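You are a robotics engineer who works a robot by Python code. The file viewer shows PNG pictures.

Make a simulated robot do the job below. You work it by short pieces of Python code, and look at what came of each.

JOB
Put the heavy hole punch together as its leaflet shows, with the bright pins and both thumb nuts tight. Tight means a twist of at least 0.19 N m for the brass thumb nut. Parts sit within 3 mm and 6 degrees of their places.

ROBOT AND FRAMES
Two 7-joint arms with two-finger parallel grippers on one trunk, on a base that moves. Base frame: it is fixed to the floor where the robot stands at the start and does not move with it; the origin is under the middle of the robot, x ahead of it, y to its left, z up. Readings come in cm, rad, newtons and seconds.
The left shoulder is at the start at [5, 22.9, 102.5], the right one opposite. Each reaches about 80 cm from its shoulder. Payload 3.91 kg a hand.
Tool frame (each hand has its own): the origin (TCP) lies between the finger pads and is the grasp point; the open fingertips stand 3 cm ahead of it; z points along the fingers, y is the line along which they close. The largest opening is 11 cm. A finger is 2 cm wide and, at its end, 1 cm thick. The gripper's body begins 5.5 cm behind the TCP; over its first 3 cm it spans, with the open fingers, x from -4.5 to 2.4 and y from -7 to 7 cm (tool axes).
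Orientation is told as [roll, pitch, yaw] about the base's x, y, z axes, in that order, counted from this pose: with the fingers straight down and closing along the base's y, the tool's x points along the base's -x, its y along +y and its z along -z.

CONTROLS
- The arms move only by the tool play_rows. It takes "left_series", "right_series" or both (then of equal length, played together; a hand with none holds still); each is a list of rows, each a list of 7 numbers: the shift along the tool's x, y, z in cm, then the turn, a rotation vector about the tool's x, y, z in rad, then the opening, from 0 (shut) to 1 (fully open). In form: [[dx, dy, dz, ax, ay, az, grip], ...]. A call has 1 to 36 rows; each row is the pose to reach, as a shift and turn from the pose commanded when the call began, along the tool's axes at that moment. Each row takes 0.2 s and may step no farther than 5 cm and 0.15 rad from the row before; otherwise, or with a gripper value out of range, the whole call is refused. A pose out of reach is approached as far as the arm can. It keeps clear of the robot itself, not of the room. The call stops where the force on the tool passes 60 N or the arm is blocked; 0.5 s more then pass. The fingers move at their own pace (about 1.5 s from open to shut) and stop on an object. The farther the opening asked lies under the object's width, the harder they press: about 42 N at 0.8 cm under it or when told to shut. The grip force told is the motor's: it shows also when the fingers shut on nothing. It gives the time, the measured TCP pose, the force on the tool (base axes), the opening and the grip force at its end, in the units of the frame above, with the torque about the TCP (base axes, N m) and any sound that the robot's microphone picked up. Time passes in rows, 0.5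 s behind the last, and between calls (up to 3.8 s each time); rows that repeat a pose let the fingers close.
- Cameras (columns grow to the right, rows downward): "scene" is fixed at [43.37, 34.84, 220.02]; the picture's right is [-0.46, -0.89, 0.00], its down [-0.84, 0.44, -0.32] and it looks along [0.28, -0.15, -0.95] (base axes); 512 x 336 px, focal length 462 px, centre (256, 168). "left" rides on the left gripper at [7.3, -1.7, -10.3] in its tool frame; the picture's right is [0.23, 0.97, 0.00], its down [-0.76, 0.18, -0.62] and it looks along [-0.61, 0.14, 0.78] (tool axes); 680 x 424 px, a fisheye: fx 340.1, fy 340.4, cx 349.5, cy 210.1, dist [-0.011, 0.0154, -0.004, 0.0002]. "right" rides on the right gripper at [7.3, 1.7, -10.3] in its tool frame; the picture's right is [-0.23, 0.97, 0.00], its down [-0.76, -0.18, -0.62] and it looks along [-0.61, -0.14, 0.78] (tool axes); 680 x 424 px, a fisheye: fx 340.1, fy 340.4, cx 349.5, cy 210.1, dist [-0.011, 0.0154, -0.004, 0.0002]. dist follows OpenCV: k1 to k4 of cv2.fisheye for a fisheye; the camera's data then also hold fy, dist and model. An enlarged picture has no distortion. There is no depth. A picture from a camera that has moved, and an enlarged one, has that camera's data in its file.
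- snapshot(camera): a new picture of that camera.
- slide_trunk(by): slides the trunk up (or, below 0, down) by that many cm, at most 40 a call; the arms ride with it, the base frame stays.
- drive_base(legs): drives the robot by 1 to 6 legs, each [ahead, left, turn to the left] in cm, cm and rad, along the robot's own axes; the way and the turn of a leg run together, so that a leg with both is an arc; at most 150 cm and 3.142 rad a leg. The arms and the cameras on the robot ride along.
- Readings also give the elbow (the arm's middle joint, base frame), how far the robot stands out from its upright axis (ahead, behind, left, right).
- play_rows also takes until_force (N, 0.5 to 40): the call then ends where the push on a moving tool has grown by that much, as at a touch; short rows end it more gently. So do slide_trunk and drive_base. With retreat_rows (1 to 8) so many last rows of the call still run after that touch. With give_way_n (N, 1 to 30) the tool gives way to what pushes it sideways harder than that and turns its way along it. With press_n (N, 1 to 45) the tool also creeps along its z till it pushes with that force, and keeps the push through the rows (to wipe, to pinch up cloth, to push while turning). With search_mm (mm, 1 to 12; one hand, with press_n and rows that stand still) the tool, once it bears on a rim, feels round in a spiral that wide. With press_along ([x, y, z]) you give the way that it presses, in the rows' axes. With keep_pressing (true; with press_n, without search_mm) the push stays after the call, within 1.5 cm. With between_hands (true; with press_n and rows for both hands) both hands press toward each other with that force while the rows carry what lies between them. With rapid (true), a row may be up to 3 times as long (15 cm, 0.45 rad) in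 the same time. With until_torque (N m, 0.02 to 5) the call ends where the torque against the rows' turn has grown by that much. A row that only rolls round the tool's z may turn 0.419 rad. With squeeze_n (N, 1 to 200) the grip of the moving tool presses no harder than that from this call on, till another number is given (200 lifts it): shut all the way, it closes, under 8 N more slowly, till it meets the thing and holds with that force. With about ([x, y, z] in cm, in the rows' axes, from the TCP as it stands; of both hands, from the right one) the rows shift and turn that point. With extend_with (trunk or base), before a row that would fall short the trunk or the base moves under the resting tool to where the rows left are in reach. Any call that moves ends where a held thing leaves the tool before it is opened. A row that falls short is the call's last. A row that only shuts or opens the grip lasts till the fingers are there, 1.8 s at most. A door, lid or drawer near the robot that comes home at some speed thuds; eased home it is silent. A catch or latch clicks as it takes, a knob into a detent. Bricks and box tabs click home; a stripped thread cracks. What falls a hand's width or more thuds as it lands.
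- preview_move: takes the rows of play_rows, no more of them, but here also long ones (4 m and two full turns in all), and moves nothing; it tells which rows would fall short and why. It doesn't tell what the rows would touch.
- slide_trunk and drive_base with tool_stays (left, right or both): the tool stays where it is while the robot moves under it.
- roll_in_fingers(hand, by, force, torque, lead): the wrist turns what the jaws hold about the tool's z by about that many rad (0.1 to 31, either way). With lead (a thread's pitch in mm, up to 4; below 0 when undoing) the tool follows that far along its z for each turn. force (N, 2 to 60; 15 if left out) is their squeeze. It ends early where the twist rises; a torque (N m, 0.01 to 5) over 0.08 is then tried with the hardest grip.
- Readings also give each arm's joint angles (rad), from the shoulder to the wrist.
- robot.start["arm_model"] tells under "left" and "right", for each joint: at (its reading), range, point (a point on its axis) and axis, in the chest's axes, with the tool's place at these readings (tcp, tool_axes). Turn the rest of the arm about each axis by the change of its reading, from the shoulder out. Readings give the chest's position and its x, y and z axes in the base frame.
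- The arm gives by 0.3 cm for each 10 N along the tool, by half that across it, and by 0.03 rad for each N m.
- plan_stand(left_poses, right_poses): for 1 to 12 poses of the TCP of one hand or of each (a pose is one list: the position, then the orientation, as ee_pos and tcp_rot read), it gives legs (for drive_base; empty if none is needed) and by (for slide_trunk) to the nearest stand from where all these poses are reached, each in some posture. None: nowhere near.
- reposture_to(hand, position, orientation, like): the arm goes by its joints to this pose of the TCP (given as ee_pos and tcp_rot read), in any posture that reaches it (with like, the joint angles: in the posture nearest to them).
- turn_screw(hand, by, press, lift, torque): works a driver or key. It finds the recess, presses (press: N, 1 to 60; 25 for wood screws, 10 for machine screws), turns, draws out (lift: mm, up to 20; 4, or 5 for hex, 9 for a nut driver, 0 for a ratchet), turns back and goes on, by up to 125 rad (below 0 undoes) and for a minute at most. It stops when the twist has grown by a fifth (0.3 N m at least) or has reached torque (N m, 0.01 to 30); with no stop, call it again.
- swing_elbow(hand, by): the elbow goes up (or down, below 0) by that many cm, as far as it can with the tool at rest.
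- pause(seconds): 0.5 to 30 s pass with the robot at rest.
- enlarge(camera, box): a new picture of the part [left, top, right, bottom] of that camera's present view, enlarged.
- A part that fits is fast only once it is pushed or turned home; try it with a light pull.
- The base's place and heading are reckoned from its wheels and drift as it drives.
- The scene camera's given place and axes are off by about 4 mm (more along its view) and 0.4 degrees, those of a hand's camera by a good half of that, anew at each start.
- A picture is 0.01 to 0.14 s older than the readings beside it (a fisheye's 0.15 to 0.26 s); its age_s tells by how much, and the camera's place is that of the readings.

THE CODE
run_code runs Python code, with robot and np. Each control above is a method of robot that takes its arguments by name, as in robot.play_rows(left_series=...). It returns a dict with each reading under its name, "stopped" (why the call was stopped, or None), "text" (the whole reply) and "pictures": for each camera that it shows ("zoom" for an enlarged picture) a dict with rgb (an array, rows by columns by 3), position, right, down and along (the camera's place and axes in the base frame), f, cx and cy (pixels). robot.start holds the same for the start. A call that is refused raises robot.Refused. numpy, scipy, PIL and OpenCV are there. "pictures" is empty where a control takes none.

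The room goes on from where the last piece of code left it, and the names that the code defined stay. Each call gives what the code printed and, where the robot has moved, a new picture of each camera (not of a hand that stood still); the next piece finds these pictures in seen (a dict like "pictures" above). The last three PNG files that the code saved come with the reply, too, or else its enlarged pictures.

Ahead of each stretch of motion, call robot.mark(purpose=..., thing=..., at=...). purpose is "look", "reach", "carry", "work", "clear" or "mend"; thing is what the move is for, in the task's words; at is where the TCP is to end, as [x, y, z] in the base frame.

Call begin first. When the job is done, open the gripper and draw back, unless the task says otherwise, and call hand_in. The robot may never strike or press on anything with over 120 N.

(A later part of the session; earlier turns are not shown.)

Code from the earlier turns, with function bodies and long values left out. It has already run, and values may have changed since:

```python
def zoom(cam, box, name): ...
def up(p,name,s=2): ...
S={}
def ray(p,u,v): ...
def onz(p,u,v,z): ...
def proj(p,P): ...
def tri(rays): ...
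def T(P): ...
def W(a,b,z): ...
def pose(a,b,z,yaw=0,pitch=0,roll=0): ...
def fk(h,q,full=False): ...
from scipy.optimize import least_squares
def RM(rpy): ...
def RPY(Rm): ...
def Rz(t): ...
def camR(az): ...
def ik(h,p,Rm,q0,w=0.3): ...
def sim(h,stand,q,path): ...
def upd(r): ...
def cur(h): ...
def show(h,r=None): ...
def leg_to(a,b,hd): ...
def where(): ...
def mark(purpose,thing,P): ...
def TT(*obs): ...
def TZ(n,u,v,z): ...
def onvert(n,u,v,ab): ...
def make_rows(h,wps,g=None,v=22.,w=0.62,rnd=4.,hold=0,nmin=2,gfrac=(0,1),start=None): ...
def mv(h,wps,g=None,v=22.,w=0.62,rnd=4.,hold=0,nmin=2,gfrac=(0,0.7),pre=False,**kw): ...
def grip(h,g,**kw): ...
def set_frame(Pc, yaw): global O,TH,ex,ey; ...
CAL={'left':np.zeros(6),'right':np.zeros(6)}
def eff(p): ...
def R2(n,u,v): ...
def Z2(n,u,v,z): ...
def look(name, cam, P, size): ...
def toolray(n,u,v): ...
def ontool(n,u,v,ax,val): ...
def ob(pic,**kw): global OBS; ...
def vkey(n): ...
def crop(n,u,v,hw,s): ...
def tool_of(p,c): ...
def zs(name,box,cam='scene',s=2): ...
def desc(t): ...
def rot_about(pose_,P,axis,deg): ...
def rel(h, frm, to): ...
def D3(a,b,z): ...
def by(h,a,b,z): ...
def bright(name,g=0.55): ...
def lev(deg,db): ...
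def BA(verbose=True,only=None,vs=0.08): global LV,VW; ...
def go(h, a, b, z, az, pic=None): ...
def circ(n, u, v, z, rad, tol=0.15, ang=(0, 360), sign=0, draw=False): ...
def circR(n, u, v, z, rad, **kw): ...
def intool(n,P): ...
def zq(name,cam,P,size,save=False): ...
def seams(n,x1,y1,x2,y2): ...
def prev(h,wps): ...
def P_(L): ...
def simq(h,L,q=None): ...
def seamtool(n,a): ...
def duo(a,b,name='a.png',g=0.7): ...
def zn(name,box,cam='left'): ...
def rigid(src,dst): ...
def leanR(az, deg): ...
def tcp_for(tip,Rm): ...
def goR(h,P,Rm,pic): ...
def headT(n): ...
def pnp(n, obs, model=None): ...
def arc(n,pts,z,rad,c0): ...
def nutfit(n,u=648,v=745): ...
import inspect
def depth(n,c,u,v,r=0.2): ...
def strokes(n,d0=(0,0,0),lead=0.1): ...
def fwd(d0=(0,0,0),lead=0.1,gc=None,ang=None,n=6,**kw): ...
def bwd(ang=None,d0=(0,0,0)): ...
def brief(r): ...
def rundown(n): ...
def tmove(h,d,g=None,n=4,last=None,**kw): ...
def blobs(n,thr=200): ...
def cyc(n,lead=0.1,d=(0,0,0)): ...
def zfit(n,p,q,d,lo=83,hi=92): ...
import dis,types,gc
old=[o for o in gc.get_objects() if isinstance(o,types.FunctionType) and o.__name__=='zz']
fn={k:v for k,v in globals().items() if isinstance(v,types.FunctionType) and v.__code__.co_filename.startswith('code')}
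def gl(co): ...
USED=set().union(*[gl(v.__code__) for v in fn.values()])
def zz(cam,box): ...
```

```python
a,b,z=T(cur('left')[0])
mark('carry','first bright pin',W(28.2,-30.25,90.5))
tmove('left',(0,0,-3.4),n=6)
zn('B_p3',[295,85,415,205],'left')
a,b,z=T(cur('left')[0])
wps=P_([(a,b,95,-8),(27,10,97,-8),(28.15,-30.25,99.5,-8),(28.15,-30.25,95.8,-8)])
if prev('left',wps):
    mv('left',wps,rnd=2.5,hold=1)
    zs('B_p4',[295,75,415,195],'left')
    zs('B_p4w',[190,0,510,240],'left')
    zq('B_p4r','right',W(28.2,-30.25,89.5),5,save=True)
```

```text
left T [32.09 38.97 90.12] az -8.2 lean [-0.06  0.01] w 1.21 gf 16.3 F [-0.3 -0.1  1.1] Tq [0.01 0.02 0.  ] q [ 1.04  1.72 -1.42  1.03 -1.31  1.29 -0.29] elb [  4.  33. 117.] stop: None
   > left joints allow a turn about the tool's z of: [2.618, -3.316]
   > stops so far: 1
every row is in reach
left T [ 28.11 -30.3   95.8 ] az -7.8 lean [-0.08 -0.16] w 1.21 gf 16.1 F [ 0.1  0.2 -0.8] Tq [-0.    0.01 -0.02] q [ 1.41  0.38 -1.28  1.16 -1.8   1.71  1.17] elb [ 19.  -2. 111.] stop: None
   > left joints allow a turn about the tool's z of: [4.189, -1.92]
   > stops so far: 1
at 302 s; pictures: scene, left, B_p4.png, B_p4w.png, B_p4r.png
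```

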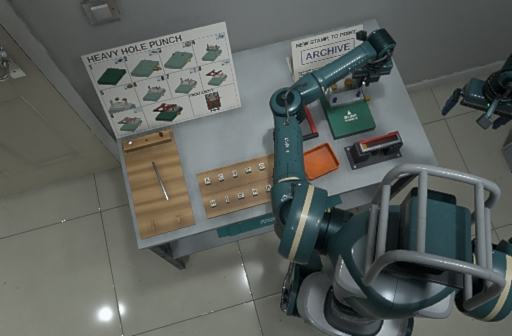

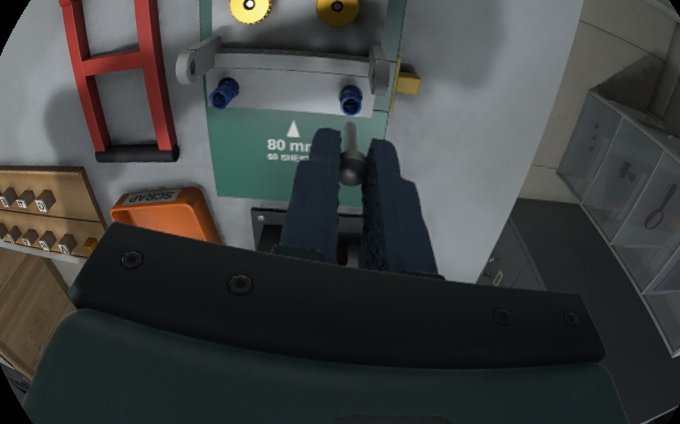

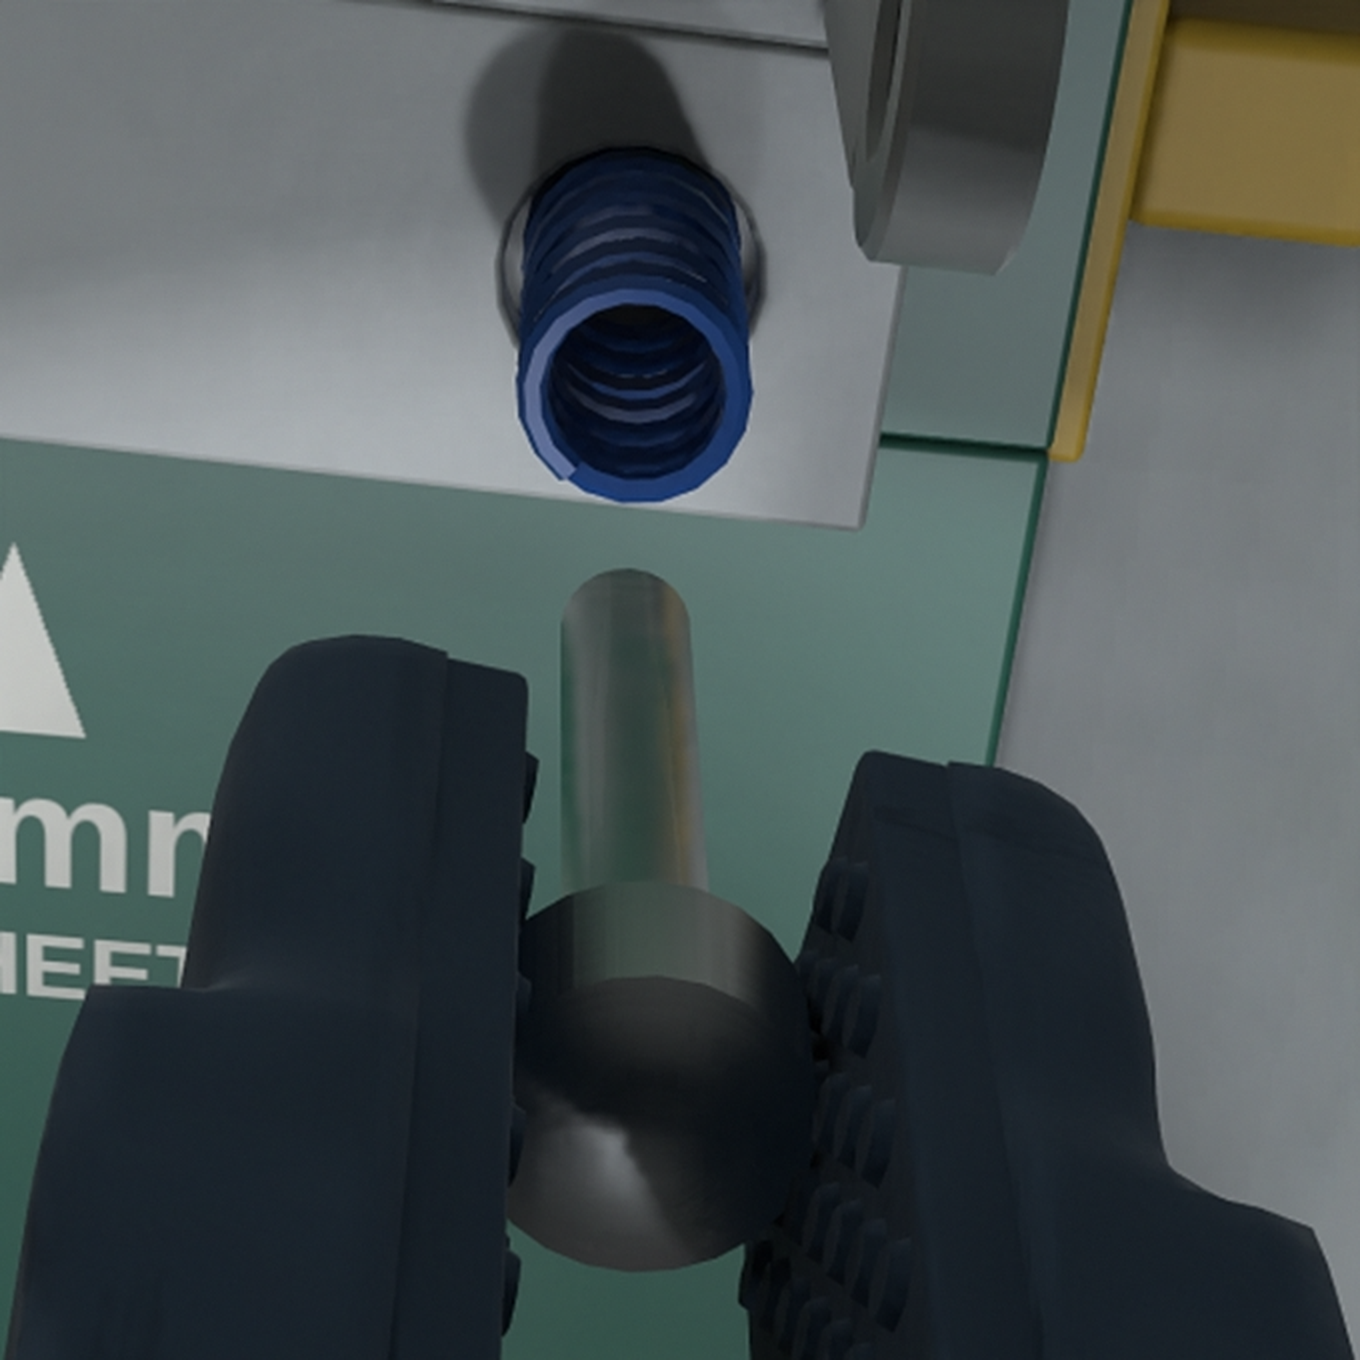

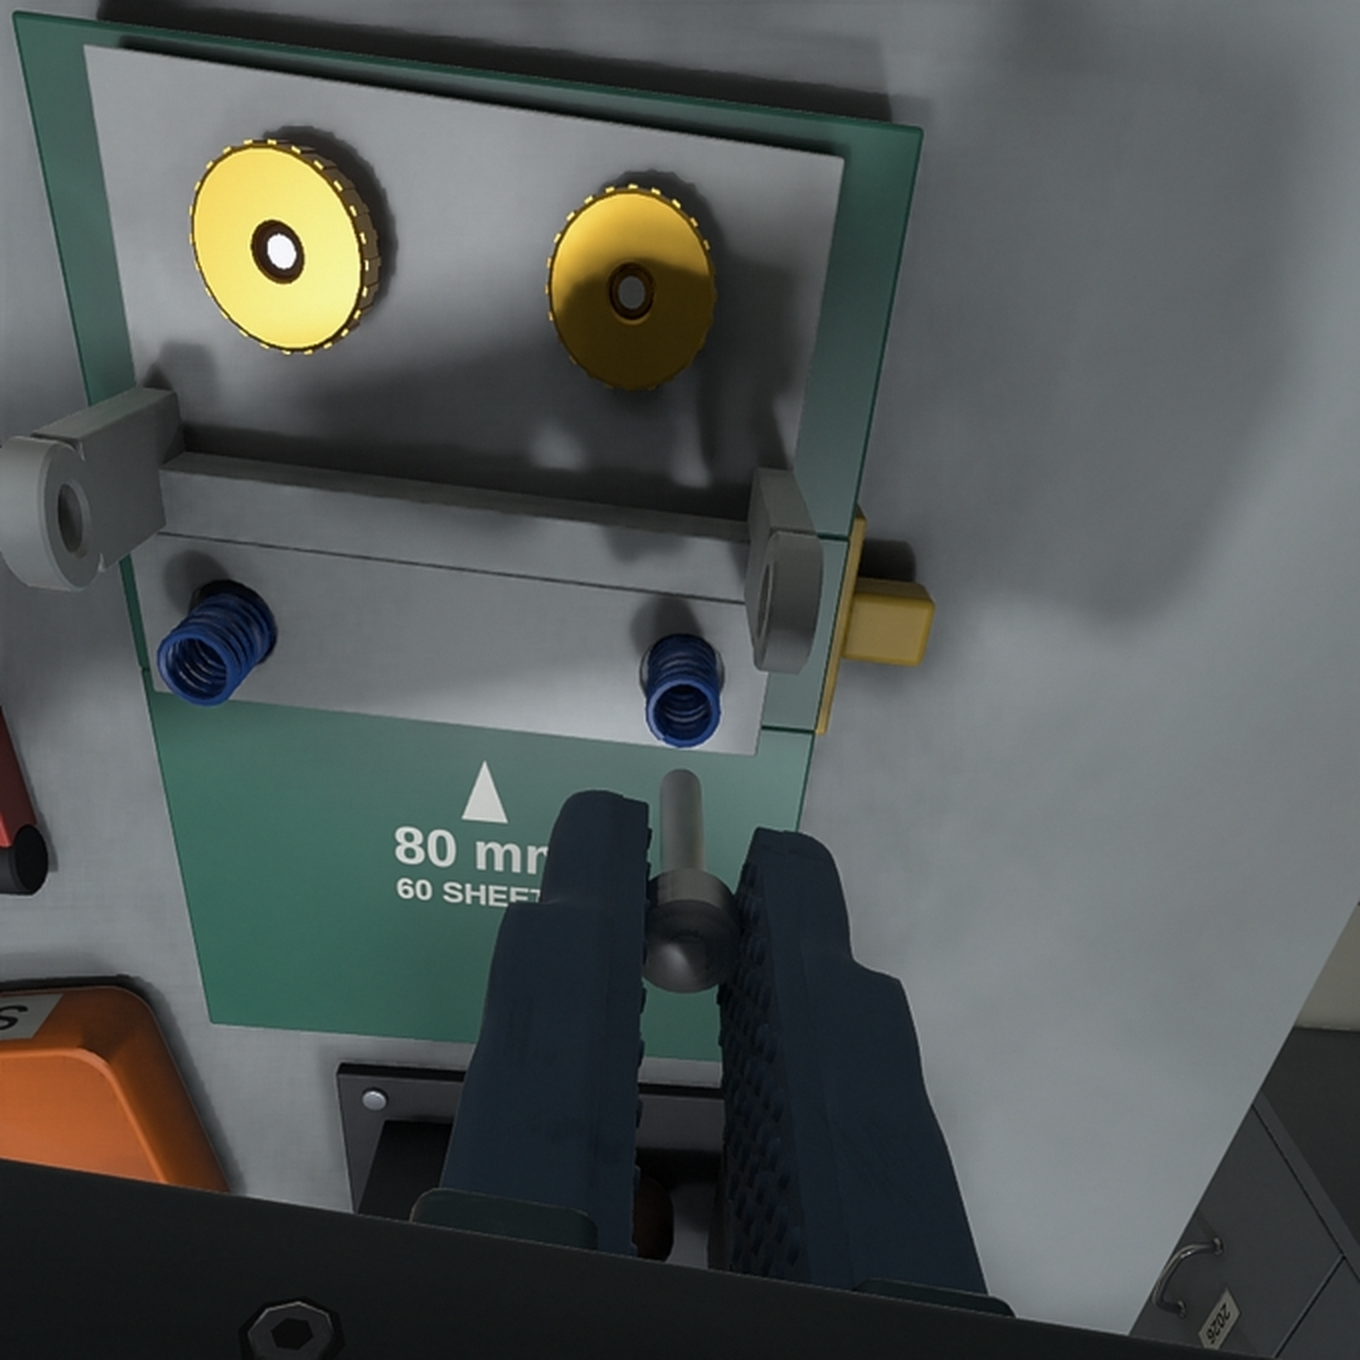

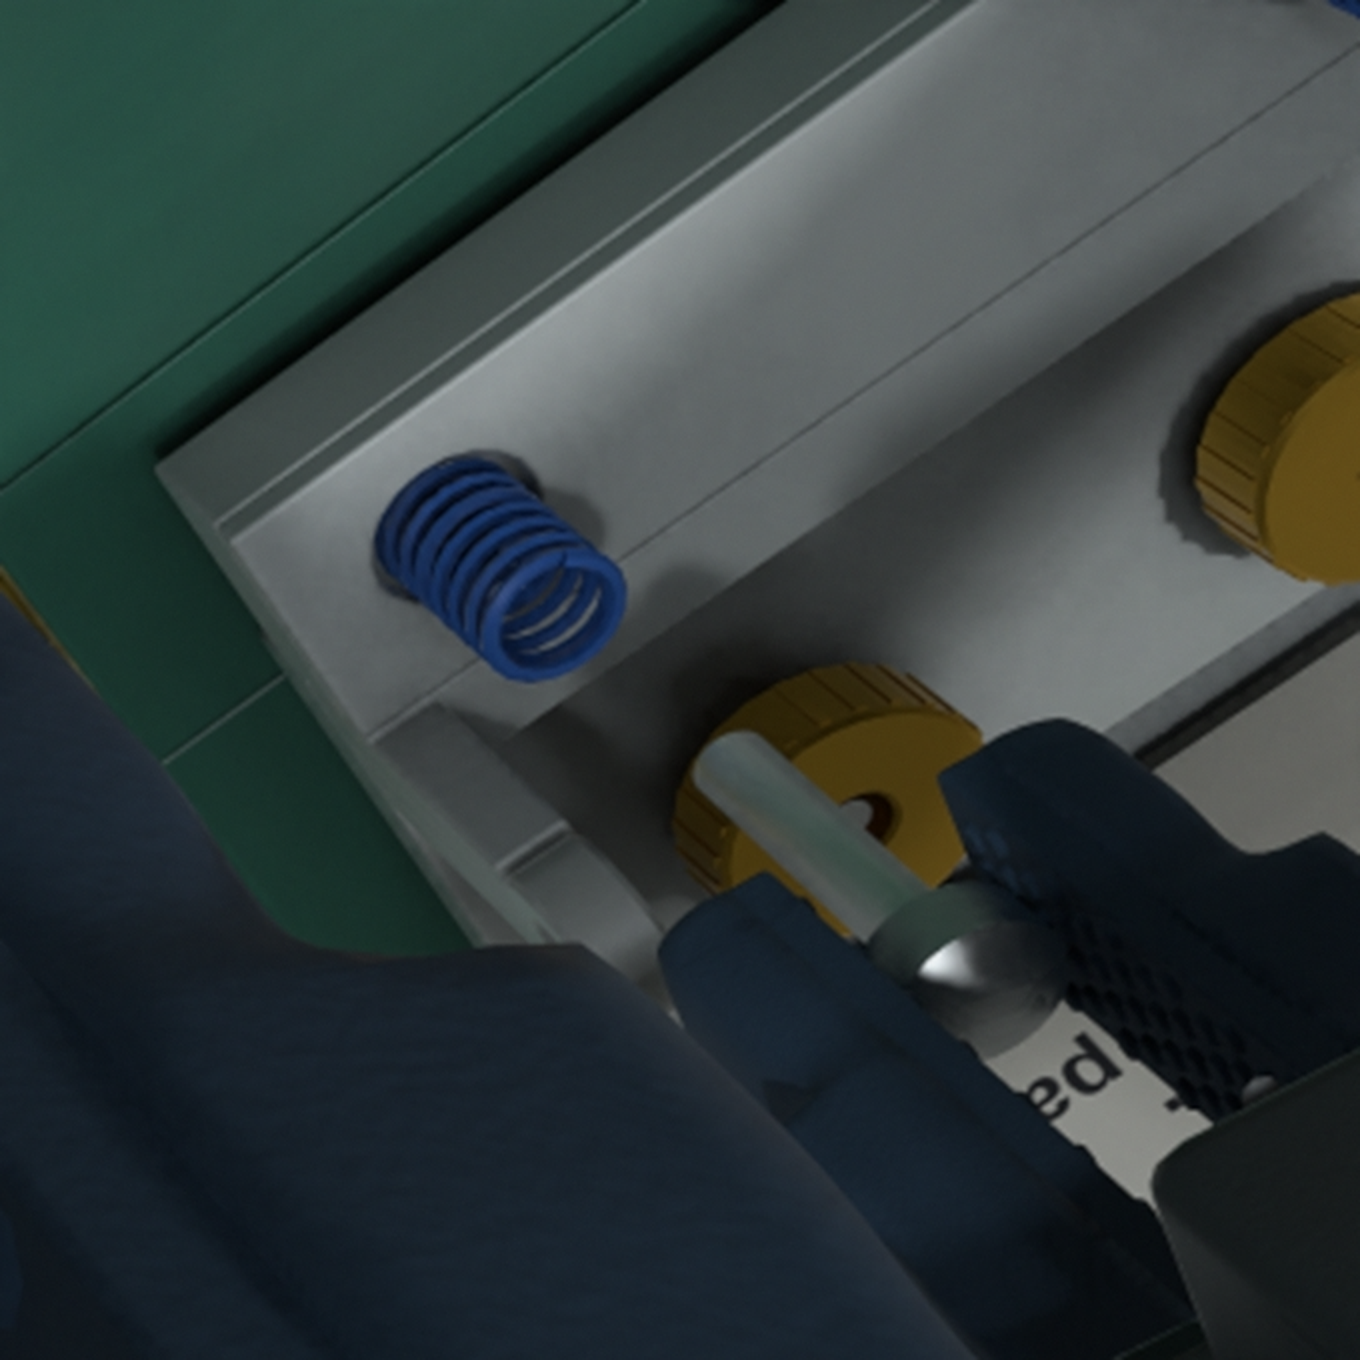

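```python
def st(nl,nr,pts):
    out={}
    for k,(l,r_) in pts.items():
        P,e=TT((nl,*l),(nr,*r_)); out[k]=P; print(k,P,e,'tool',intool(nl,W(*P)),'L',TZ(nl,*l,P[2]))
    return out
q=st('B_p4','B_p4r',{'rim':((631,273),(462,526)),'top':((634,395),(551,615)),'tip':((626,629),(735,767)),'hbot':((642,1022),(953,951)),'htop':((645,1120),(990,986))})
```

```text
rim [ 28.328 -30.294  85.512] [0.03 0.03] tool [ 0.066 -0.017 10.294] L [ 28.323 -30.266  85.512]
top [ 28.374 -30.323  87.423] [0.05 0.05] tool [0.113 0.012 8.383] L [ 28.366 -30.27   87.423]
tip [ 28.529 -30.245  90.597] [0.04 0.04] tool [ 0.252 -0.074  5.209] L [ 28.523 -30.204  90.597]
hbot [ 28.59  -30.238  94.117] [0.01 0.01] tool [ 0.307 -0.076  1.688] L [ 28.592 -30.248  94.117]
htop [ 28.564 -30.252  94.749] [0.01 0.01] tool [ 0.282 -0.057  1.057] L [ 28.565 -30.257  94.749]
at 302 s; pictures: none, as the robot has not moved
```

```python
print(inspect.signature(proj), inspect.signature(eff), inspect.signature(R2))
def pix(n,P):
    # pixel (x2) of world point by searching the ray model
    def res(x):
        o,d=R2(n,*x); v=P-o; v=v/np.linalg.norm(v); return (v-d/np.linalg.norm(d))*1000
    return least_squares(res,[680.,680.]).x
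tp,tR=S['B_p4']['tool']
for pt in [(-1,-0.6,2.9),(-1,0.6,2.9),(-0.2,0,1.85),(0.28,-0.05,1.06),(-1,-2.0,0.12)]:
    print(pt,pix('B_p4r',tp+tR@np.array(pt)),pix('B_p4',tp+tR@np.array(pt)))
print(pix('B_p4',tp+tR@np.array((1,-0.6,2.85))),pix('B_p4',tp+tR@np.array((1,0.6,2.85))))
print(CAL)
```

```text
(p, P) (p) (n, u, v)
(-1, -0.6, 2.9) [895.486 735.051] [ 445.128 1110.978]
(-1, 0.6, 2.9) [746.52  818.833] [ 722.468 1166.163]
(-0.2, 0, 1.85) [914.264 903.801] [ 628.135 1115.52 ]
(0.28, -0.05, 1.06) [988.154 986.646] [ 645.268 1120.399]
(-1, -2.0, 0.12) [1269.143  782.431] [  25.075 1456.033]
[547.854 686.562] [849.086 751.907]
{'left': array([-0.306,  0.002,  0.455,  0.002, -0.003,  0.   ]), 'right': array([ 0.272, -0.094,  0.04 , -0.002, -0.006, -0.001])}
at 302 s; pictures: none, as the robot has not moved
```

```python
def st2(nl,nr,pts,off):
    out={}
    for k,(l,r_) in pts.items():
        P,e=TT((nl,*l),(nr,r_[0]-off[0],r_[1]-off[1])); Pl=TZ(nl,*l,P[2]); out[k]=intool(nl,W(*Pl)); print(k,Pl,e,'tool',out[k])
    return out
q=st2('B_p4','B_p4r',{'rim':((631,273),(462,526)),'top':((634,395),(551,615)),'tip':((626,629),(735,767)),'hbot':((642,1022),(953,951)),'htop':((645,1120),(990,986))},(42,46))
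print(zfit('B_p4w',(281,250.5),(632,292),5.2))
```

```text
rim [ 28.083 -30.292  84.833] [0.01 0.01] tool [-0.176  0.012 10.973]
top [ 28.122 -30.297  86.796] [0.03 0.03] tool [-0.139  0.019  9.01 ]
tip [ 28.272 -30.23   90.053] [0.02 0.02] tool [-0.004 -0.056  5.753]
hbot [ 28.324 -30.277  93.668] [0.03 0.03] tool [ 0.049 -0.004  2.139]
htop [ 28.291 -30.287  94.318] [0.02 0.02] tool [0.018 0.013 1.489]
84.89093399173176
at 302 s; pictures: none, as the robot has not moved
```

```python
tmove('left',(-0.22,0.06,2.95),n=6)
zs('B_p5',[295,75,415,195],'left')
zq('B_p5r','right',W(28.2,-30.25,89.5),5,save=True)
```

```text
left T [ 28.   -30.26  92.85] az -7.8 lean [-0.1  -0.28] w 1.21 gf 16.2 F [-0.   0.6 -0.8] Tq [0.04 0.02 0.01] q [ 1.36  0.38 -1.3   1.16 -1.82  1.66  1.18] elb [ 19.  -2. 110.] stop: None
   > left joints allow a turn about the tool's z of: [4.189, -2.094]
   > stops so far: 1
at 304 s; pictures: scene, left, B_p5.png, B_p5r.png
```

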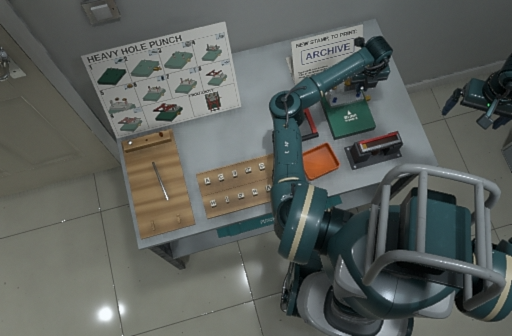

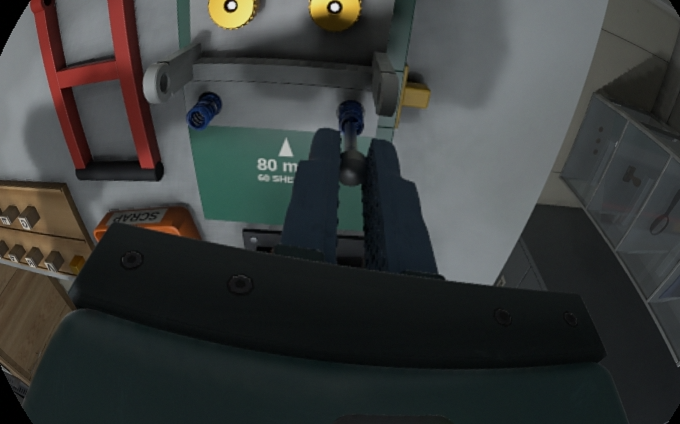

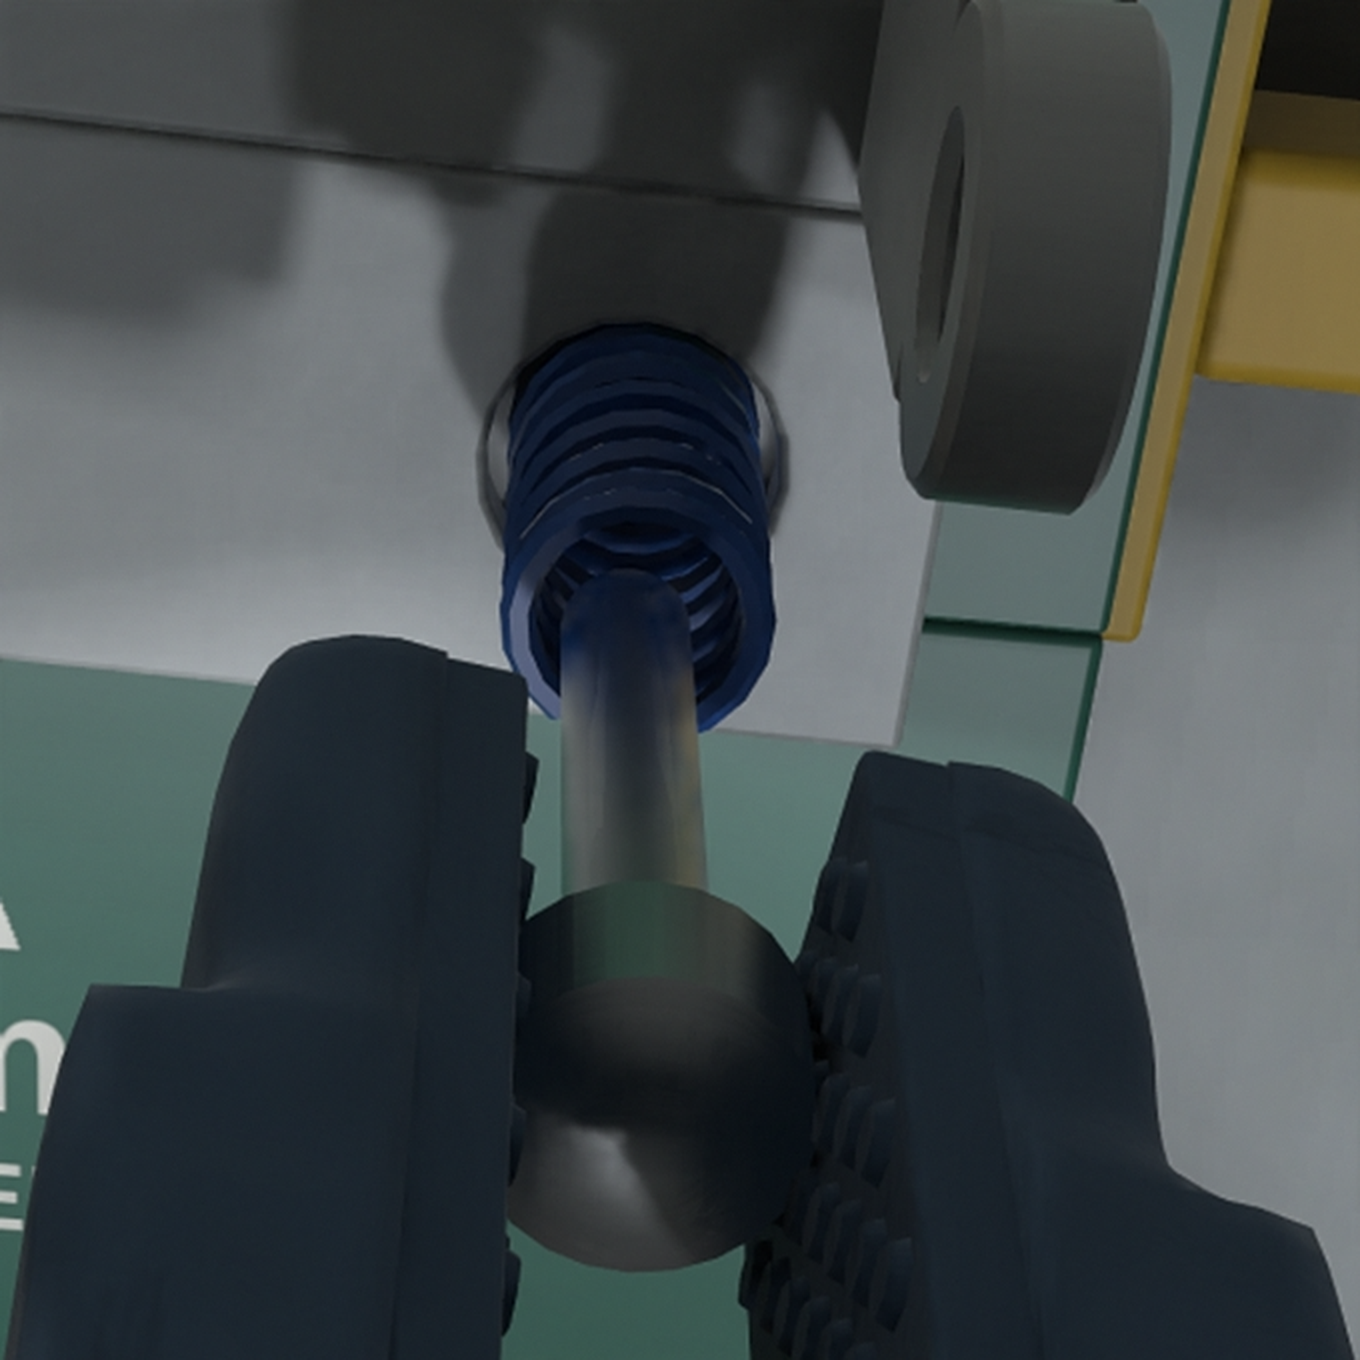

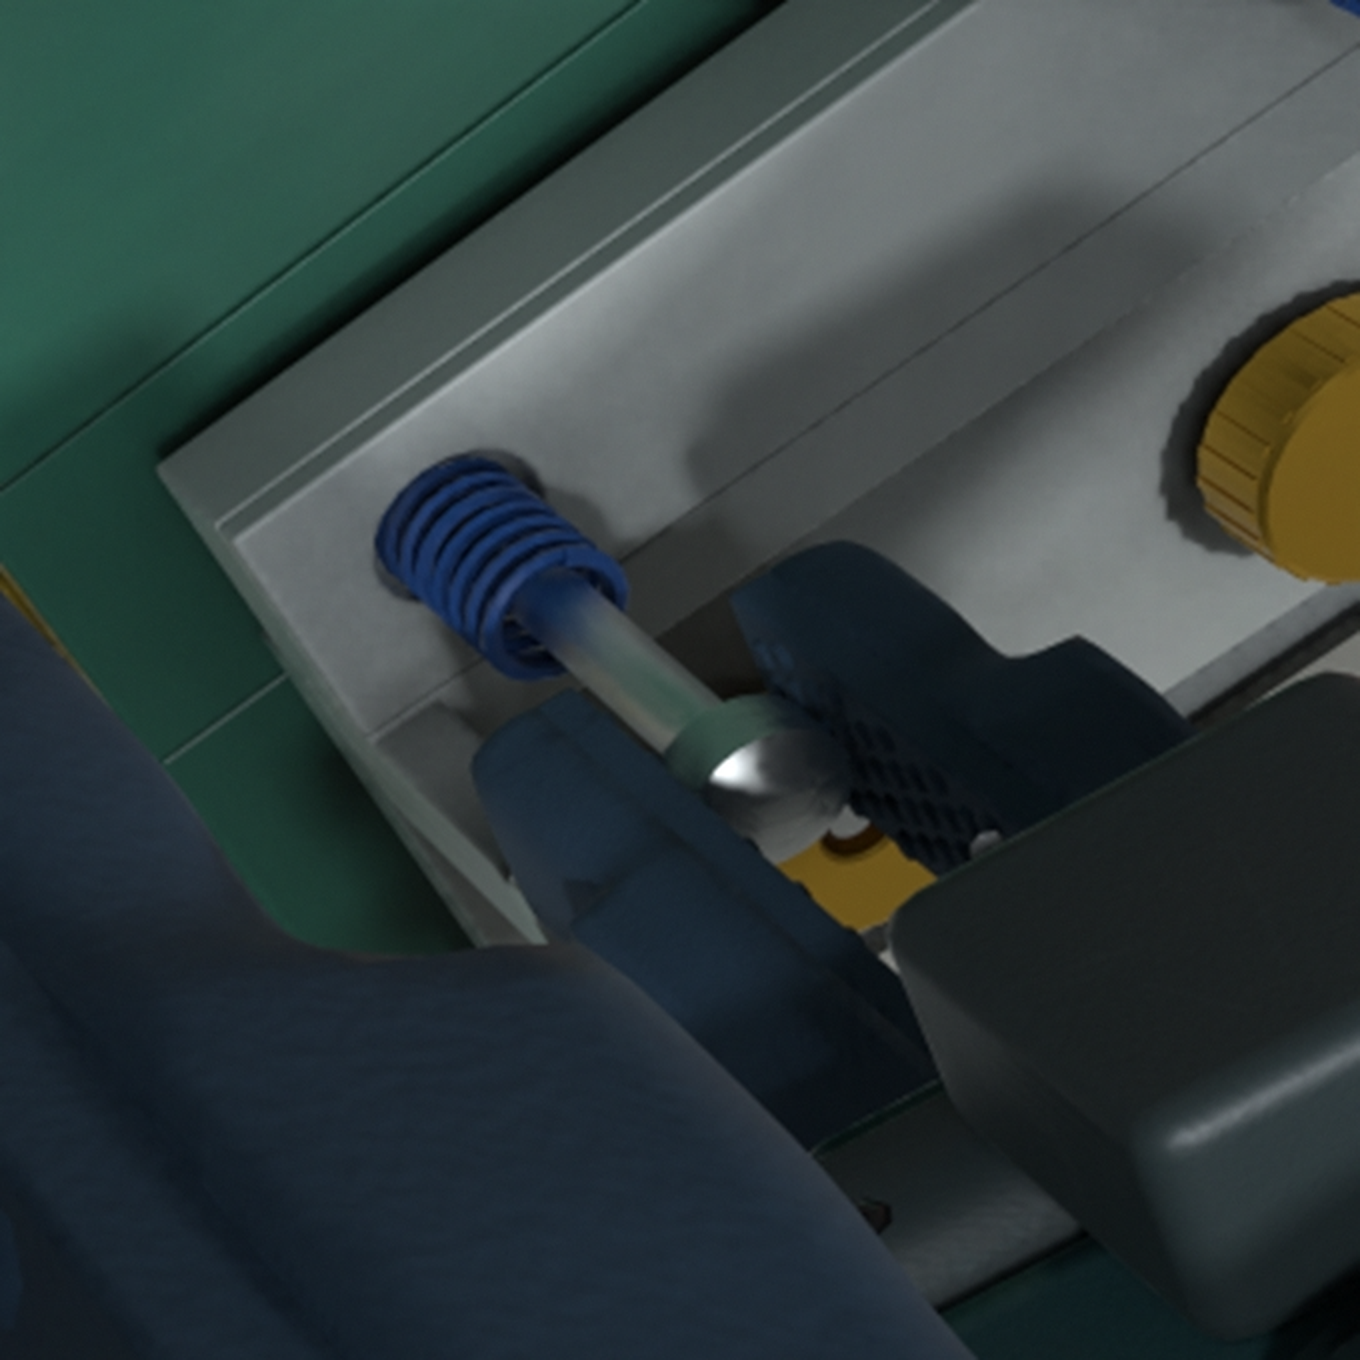

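```python
q=st2('B_p5','B_p5r',{'rim':((634,468),(463,525)),'top':((638,622),(552,614)),'tip':((626,629),(553,607)),'hbot':((642,1022),(748,766))},(42,46))
d=q['rim']-q['tip']; print(d)
dx,dy=np.clip(d[0]-0.02,-0.12,0.12),np.clip(d[1],-0.12,0.12)
L_=q['top'][2]-3.07
print(L_)
rows=[[dx,dy,z,0,0,0,0.0] for z in (0.25,0.7,1.15,1.6,1.95,2.15,2.3,2.45,2.6,2.72)]
r=robot.play_rows(left_series=rows,until_force=2.5); upd(r); show('left',r)
zs('B_p6',[295,75,415,195],'left')
zq('B_p6r','right',W(28.2,-30.25,89.5),5,save=True)
```

```text
rim [ 28.035 -30.278  84.917] [0.01 0.01] tool [-0.134  0.016  7.999]
top [ 28.079 -30.281  86.868] [0.04 0.04] tool [-0.089  0.022  6.048]
tip [ 28.031 -30.228  86.852] [0.05 0.05] tool [-0.144 -0.023  6.064]
hbot [ 28.04  -30.274  90.473] [0.01 0.01] tool [-0.128  0.04   2.443]
[0.01  0.04  1.935]
2.977557511494853
left T [ 28.04 -30.19  90.62] az -7.8 lean [-0.1  -0.28] w 1.21 gf 15.8 F [-0.2  0.4  0.4] Tq [ 0.01  0.   -0.01] q [ 1.33  0.38 -1.31  1.15 -1.84  1.62  1.17] elb [ 18.  -2. 108.] stop: stopped in row 10 (left hand): the force on the tool changed by as much as was asked; the commanded pose now lies on the row's line, as far along as the tool got
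   > left joints allow a turn about the tool's z of: [4.189, -1.92]
   > stops so far: 1
   > stopped in row 10 (left hand): the force on the tool changed by as much as was asked; the commanded pose now lies on the row's line, as far along as the tool got
at 306 s; pictures: scene, left, B_p6.png, B_p6r.png
```

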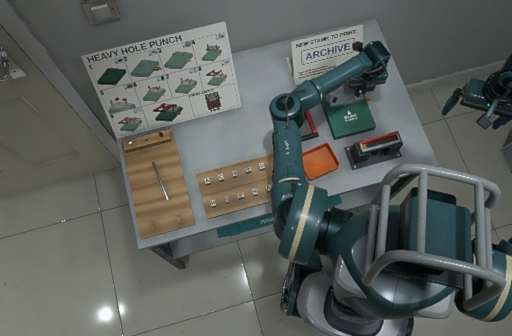

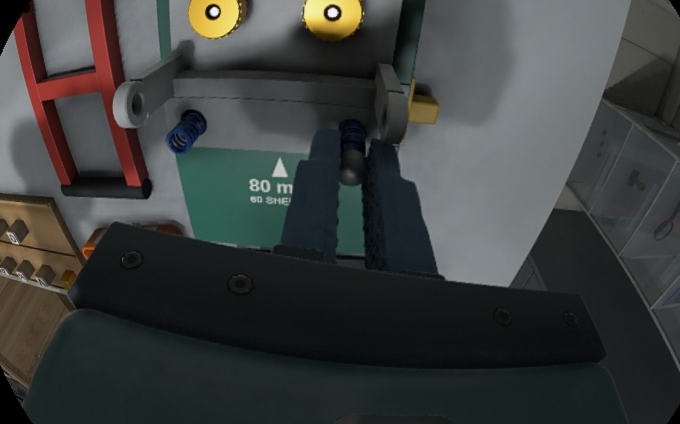

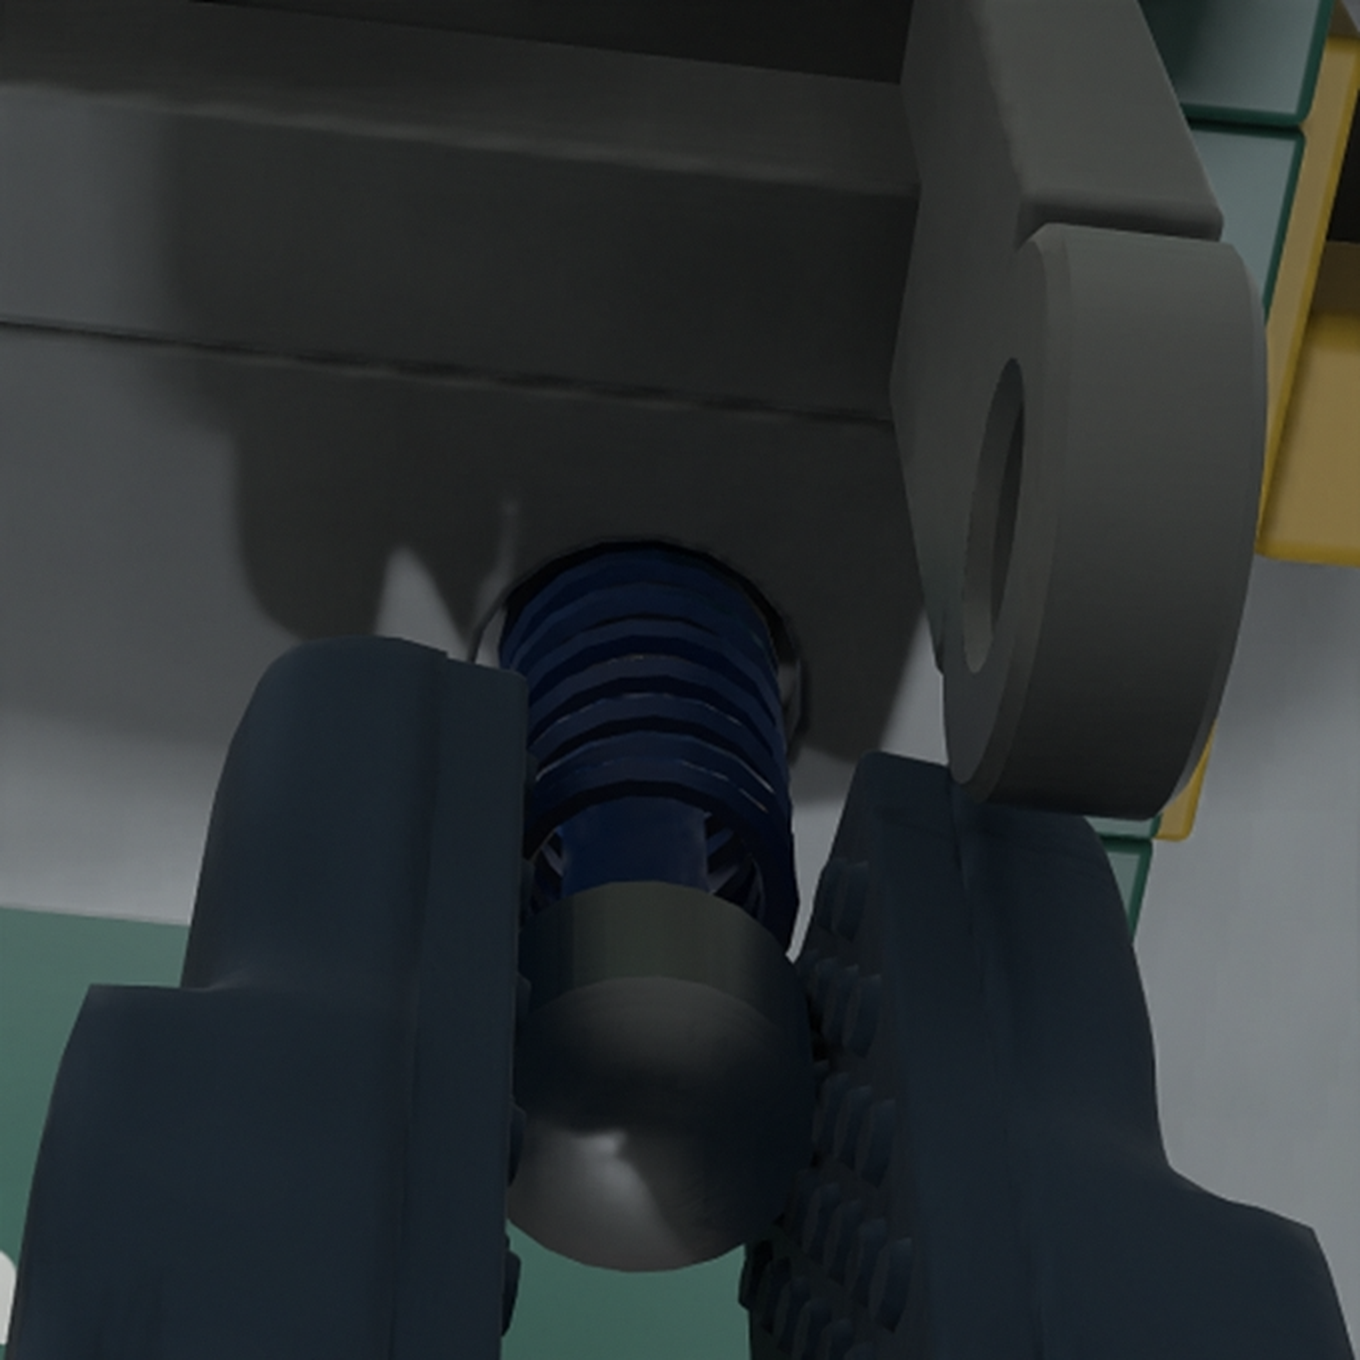

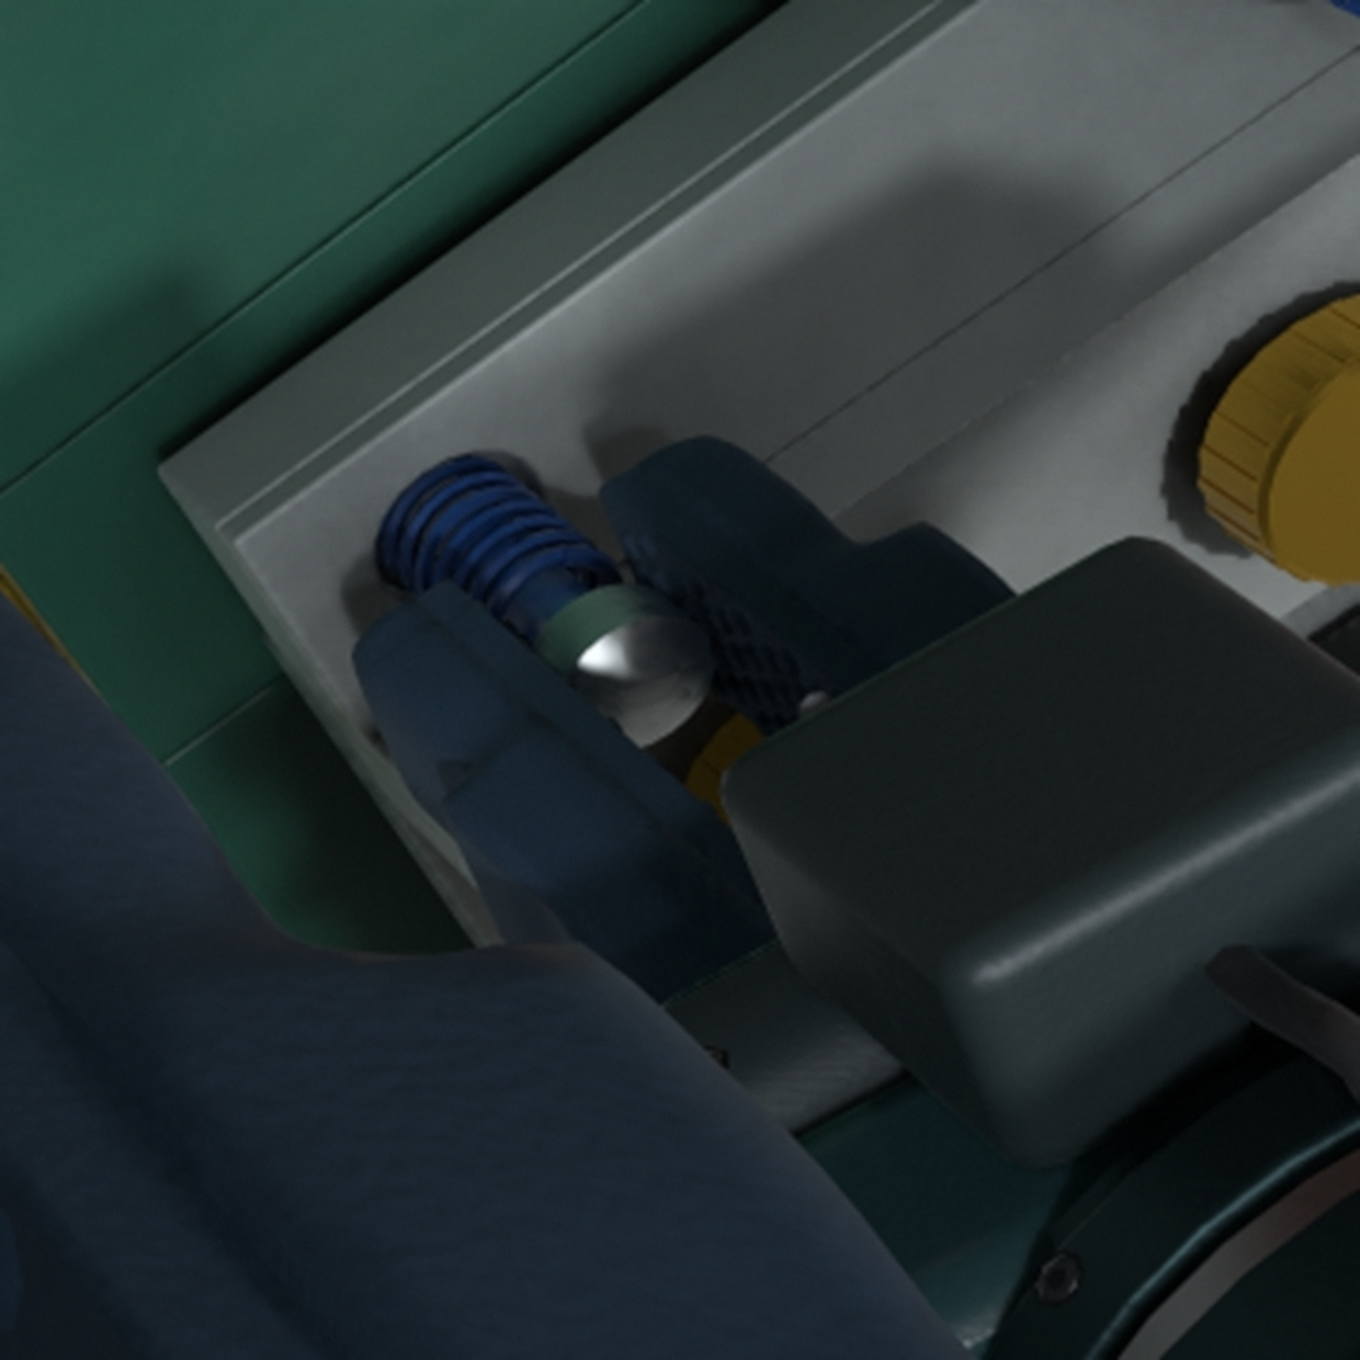

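```python
q=st2('B_p6','B_p6r',{'rim':((638,699),(464,526)),'top':((641,893),(553,615)),'hbot':((642,1022),(614,657))},(42,46))
print(q['rim']-q['hbot'],q['top']-q['hbot'])
z=TT(('B_p6',638,699),('B_p6r',464-42,526-46))[0][2]
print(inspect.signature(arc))
pts=[(468,655),(485,620),(520,582),(565,555),(640,540),(700,551),(760,590),(795,640),(810,700),(803,745)]
P=np.array([TZ('B_p6',*p_,z)[:2] for p_ in pts])
def cfit(P,r=None):
    s=least_squares(lambda x:np.linalg.norm(P-x[:2],axis=1)-(x[2] if r is None else r),[*P.mean(0),0.7]); return s.x,np.std(s.fun)
x,sd=cfit(P); print(x,sd,intool('B_p6',W(x[0],x[1],z)))
```

```text
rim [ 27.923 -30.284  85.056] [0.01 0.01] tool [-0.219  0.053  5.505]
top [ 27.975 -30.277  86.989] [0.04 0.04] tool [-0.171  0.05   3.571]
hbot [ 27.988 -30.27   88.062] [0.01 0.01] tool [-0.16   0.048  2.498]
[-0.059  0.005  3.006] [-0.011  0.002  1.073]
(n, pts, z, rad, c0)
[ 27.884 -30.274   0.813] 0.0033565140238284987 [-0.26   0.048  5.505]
at 306 s; pictures: none, as the robot has not moved
```

```python
rows=[[-0.07,0,z,0,0,0,0.0] for z in (0.0,0.15,0.3,0.42)]
r=robot.play_rows(left_series=rows,until_force=2.5); upd(r); show('left',r)
zq('B_p7r','right',W(28.2,-30.25,89.5),5,save=True)
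if not r['stopped']:
    mark('clear','first bright pin',W(28.1,-30.25,97))
    grip('left',2.2)
    zs('B_p8',[295,75,415,195],'left')
    zq('B_p8r','right',W(28.2,-30.25,89.5),5,save=True)
```

```text
left T [ 27.99 -30.18  90.62] az -7.8 lean [ 0.02 -0.29] w 1.21 gf 16.1 F [ 0.6 -0.5 -0.3] Tq [-0.03 -0.01 -0.03] q [ 1.33  0.38 -1.31  1.15 -1.84  1.62  1.17] elb [ 18.  -2. 108.] stop: stopped in row 3 (left hand): the force on the tool changed by as much as was asked; the commanded pose now lies on the row's line, as far along as the tool got
   > left joints allow a turn about the tool's z of: [4.189, -1.92]
   > stops so far: 1
   > stopped in row 3 (left hand): the force on the tool changed by as much as was asked; the commanded pose now lies on the row's line, as far along as the tool got
at 307 s; pictures: scene, B_p7r.png
```

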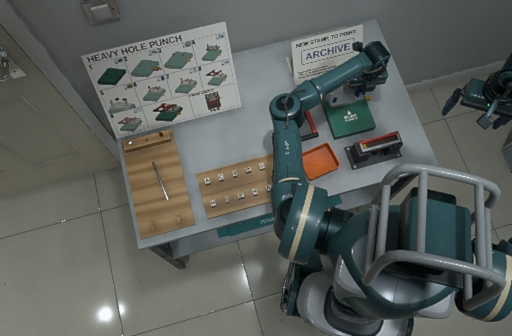

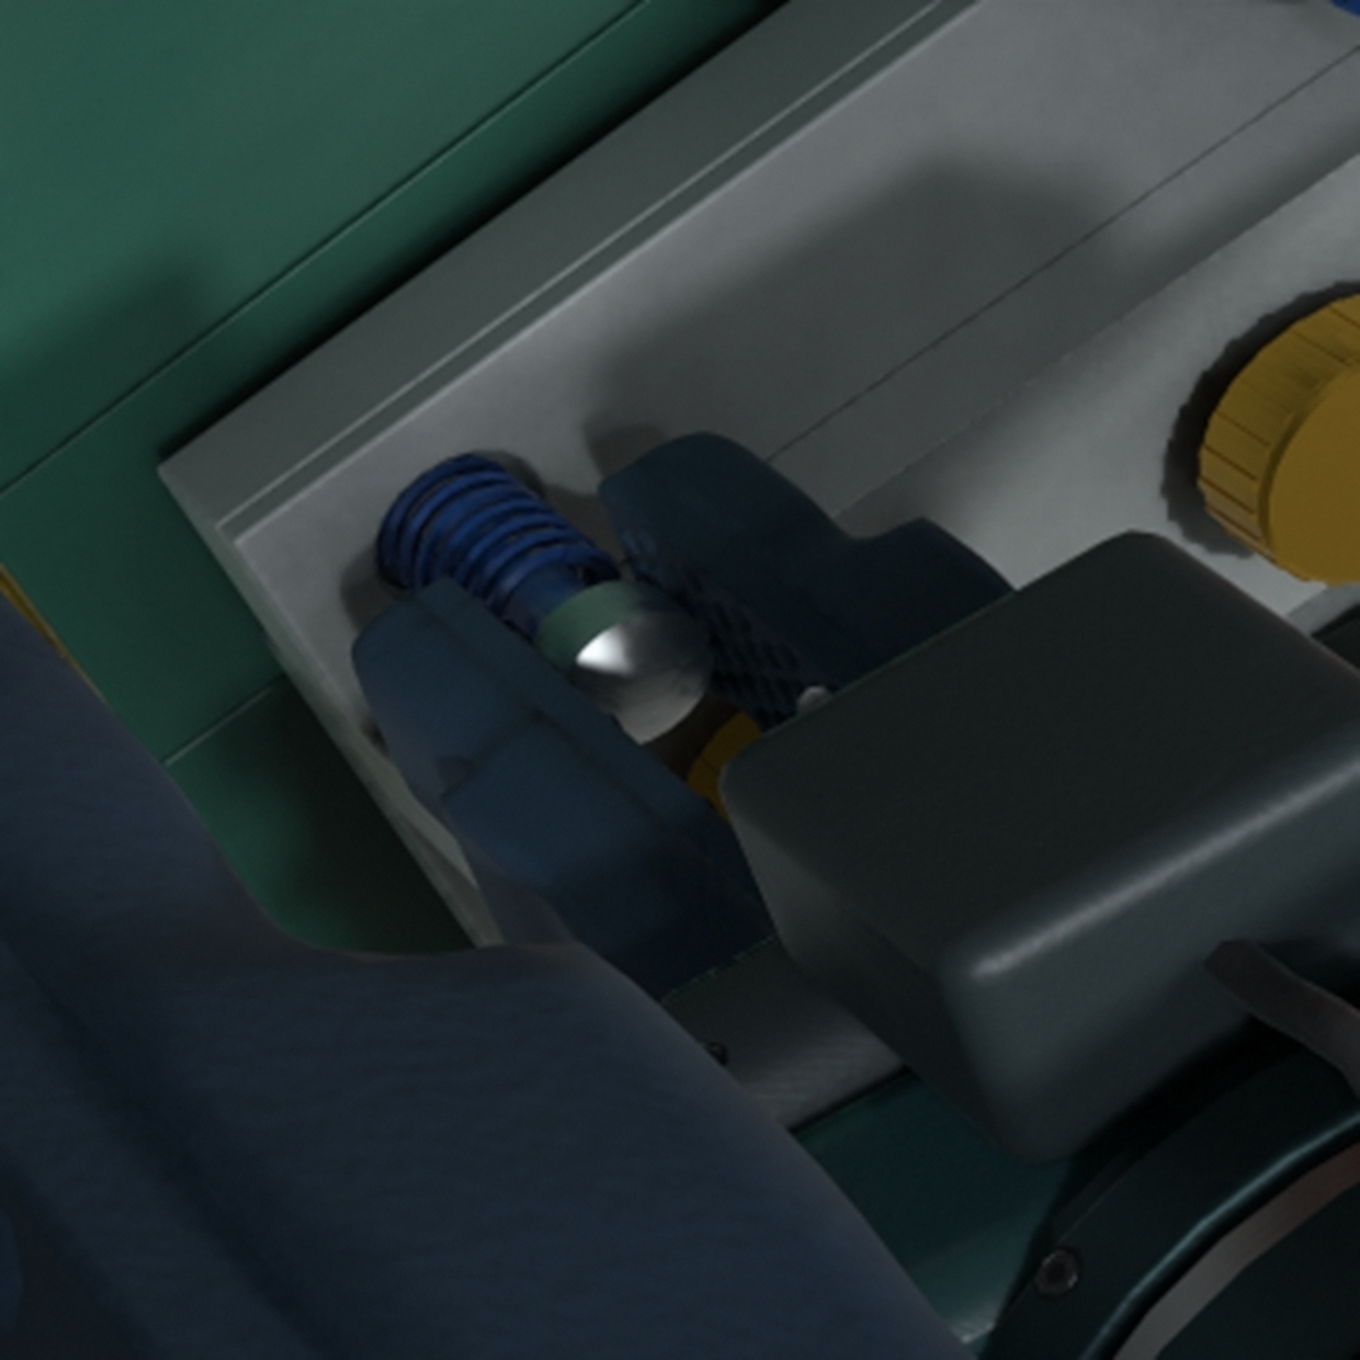

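```python
mark('clear','first bright pin',W(28.1,-30.25,97))
grip('left',2.2)
zs('B_p8',[295,75,415,195],'left')
zq('B_p8r','right',W(28.2,-30.25,89.5),5,save=True)
```

```text
left T [ 27.98 -30.18  90.62] az -7.8 lean [ 0.02 -0.29] w 2.22 gf 0.0 F [-0.1 -1.3  0.6] Tq [-0.02 -0.01  0.  ] q [ 1.33  0.38 -1.31  1.15 -1.84  1.62  1.17] elb [ 18.  -2. 108.] stop: None
   > left joints allow a turn about the tool's z of: [4.189, -1.92]
   > stops so far: 1
at 308 s; pictures: scene, left, B_p8.png, B_p8r.png
```

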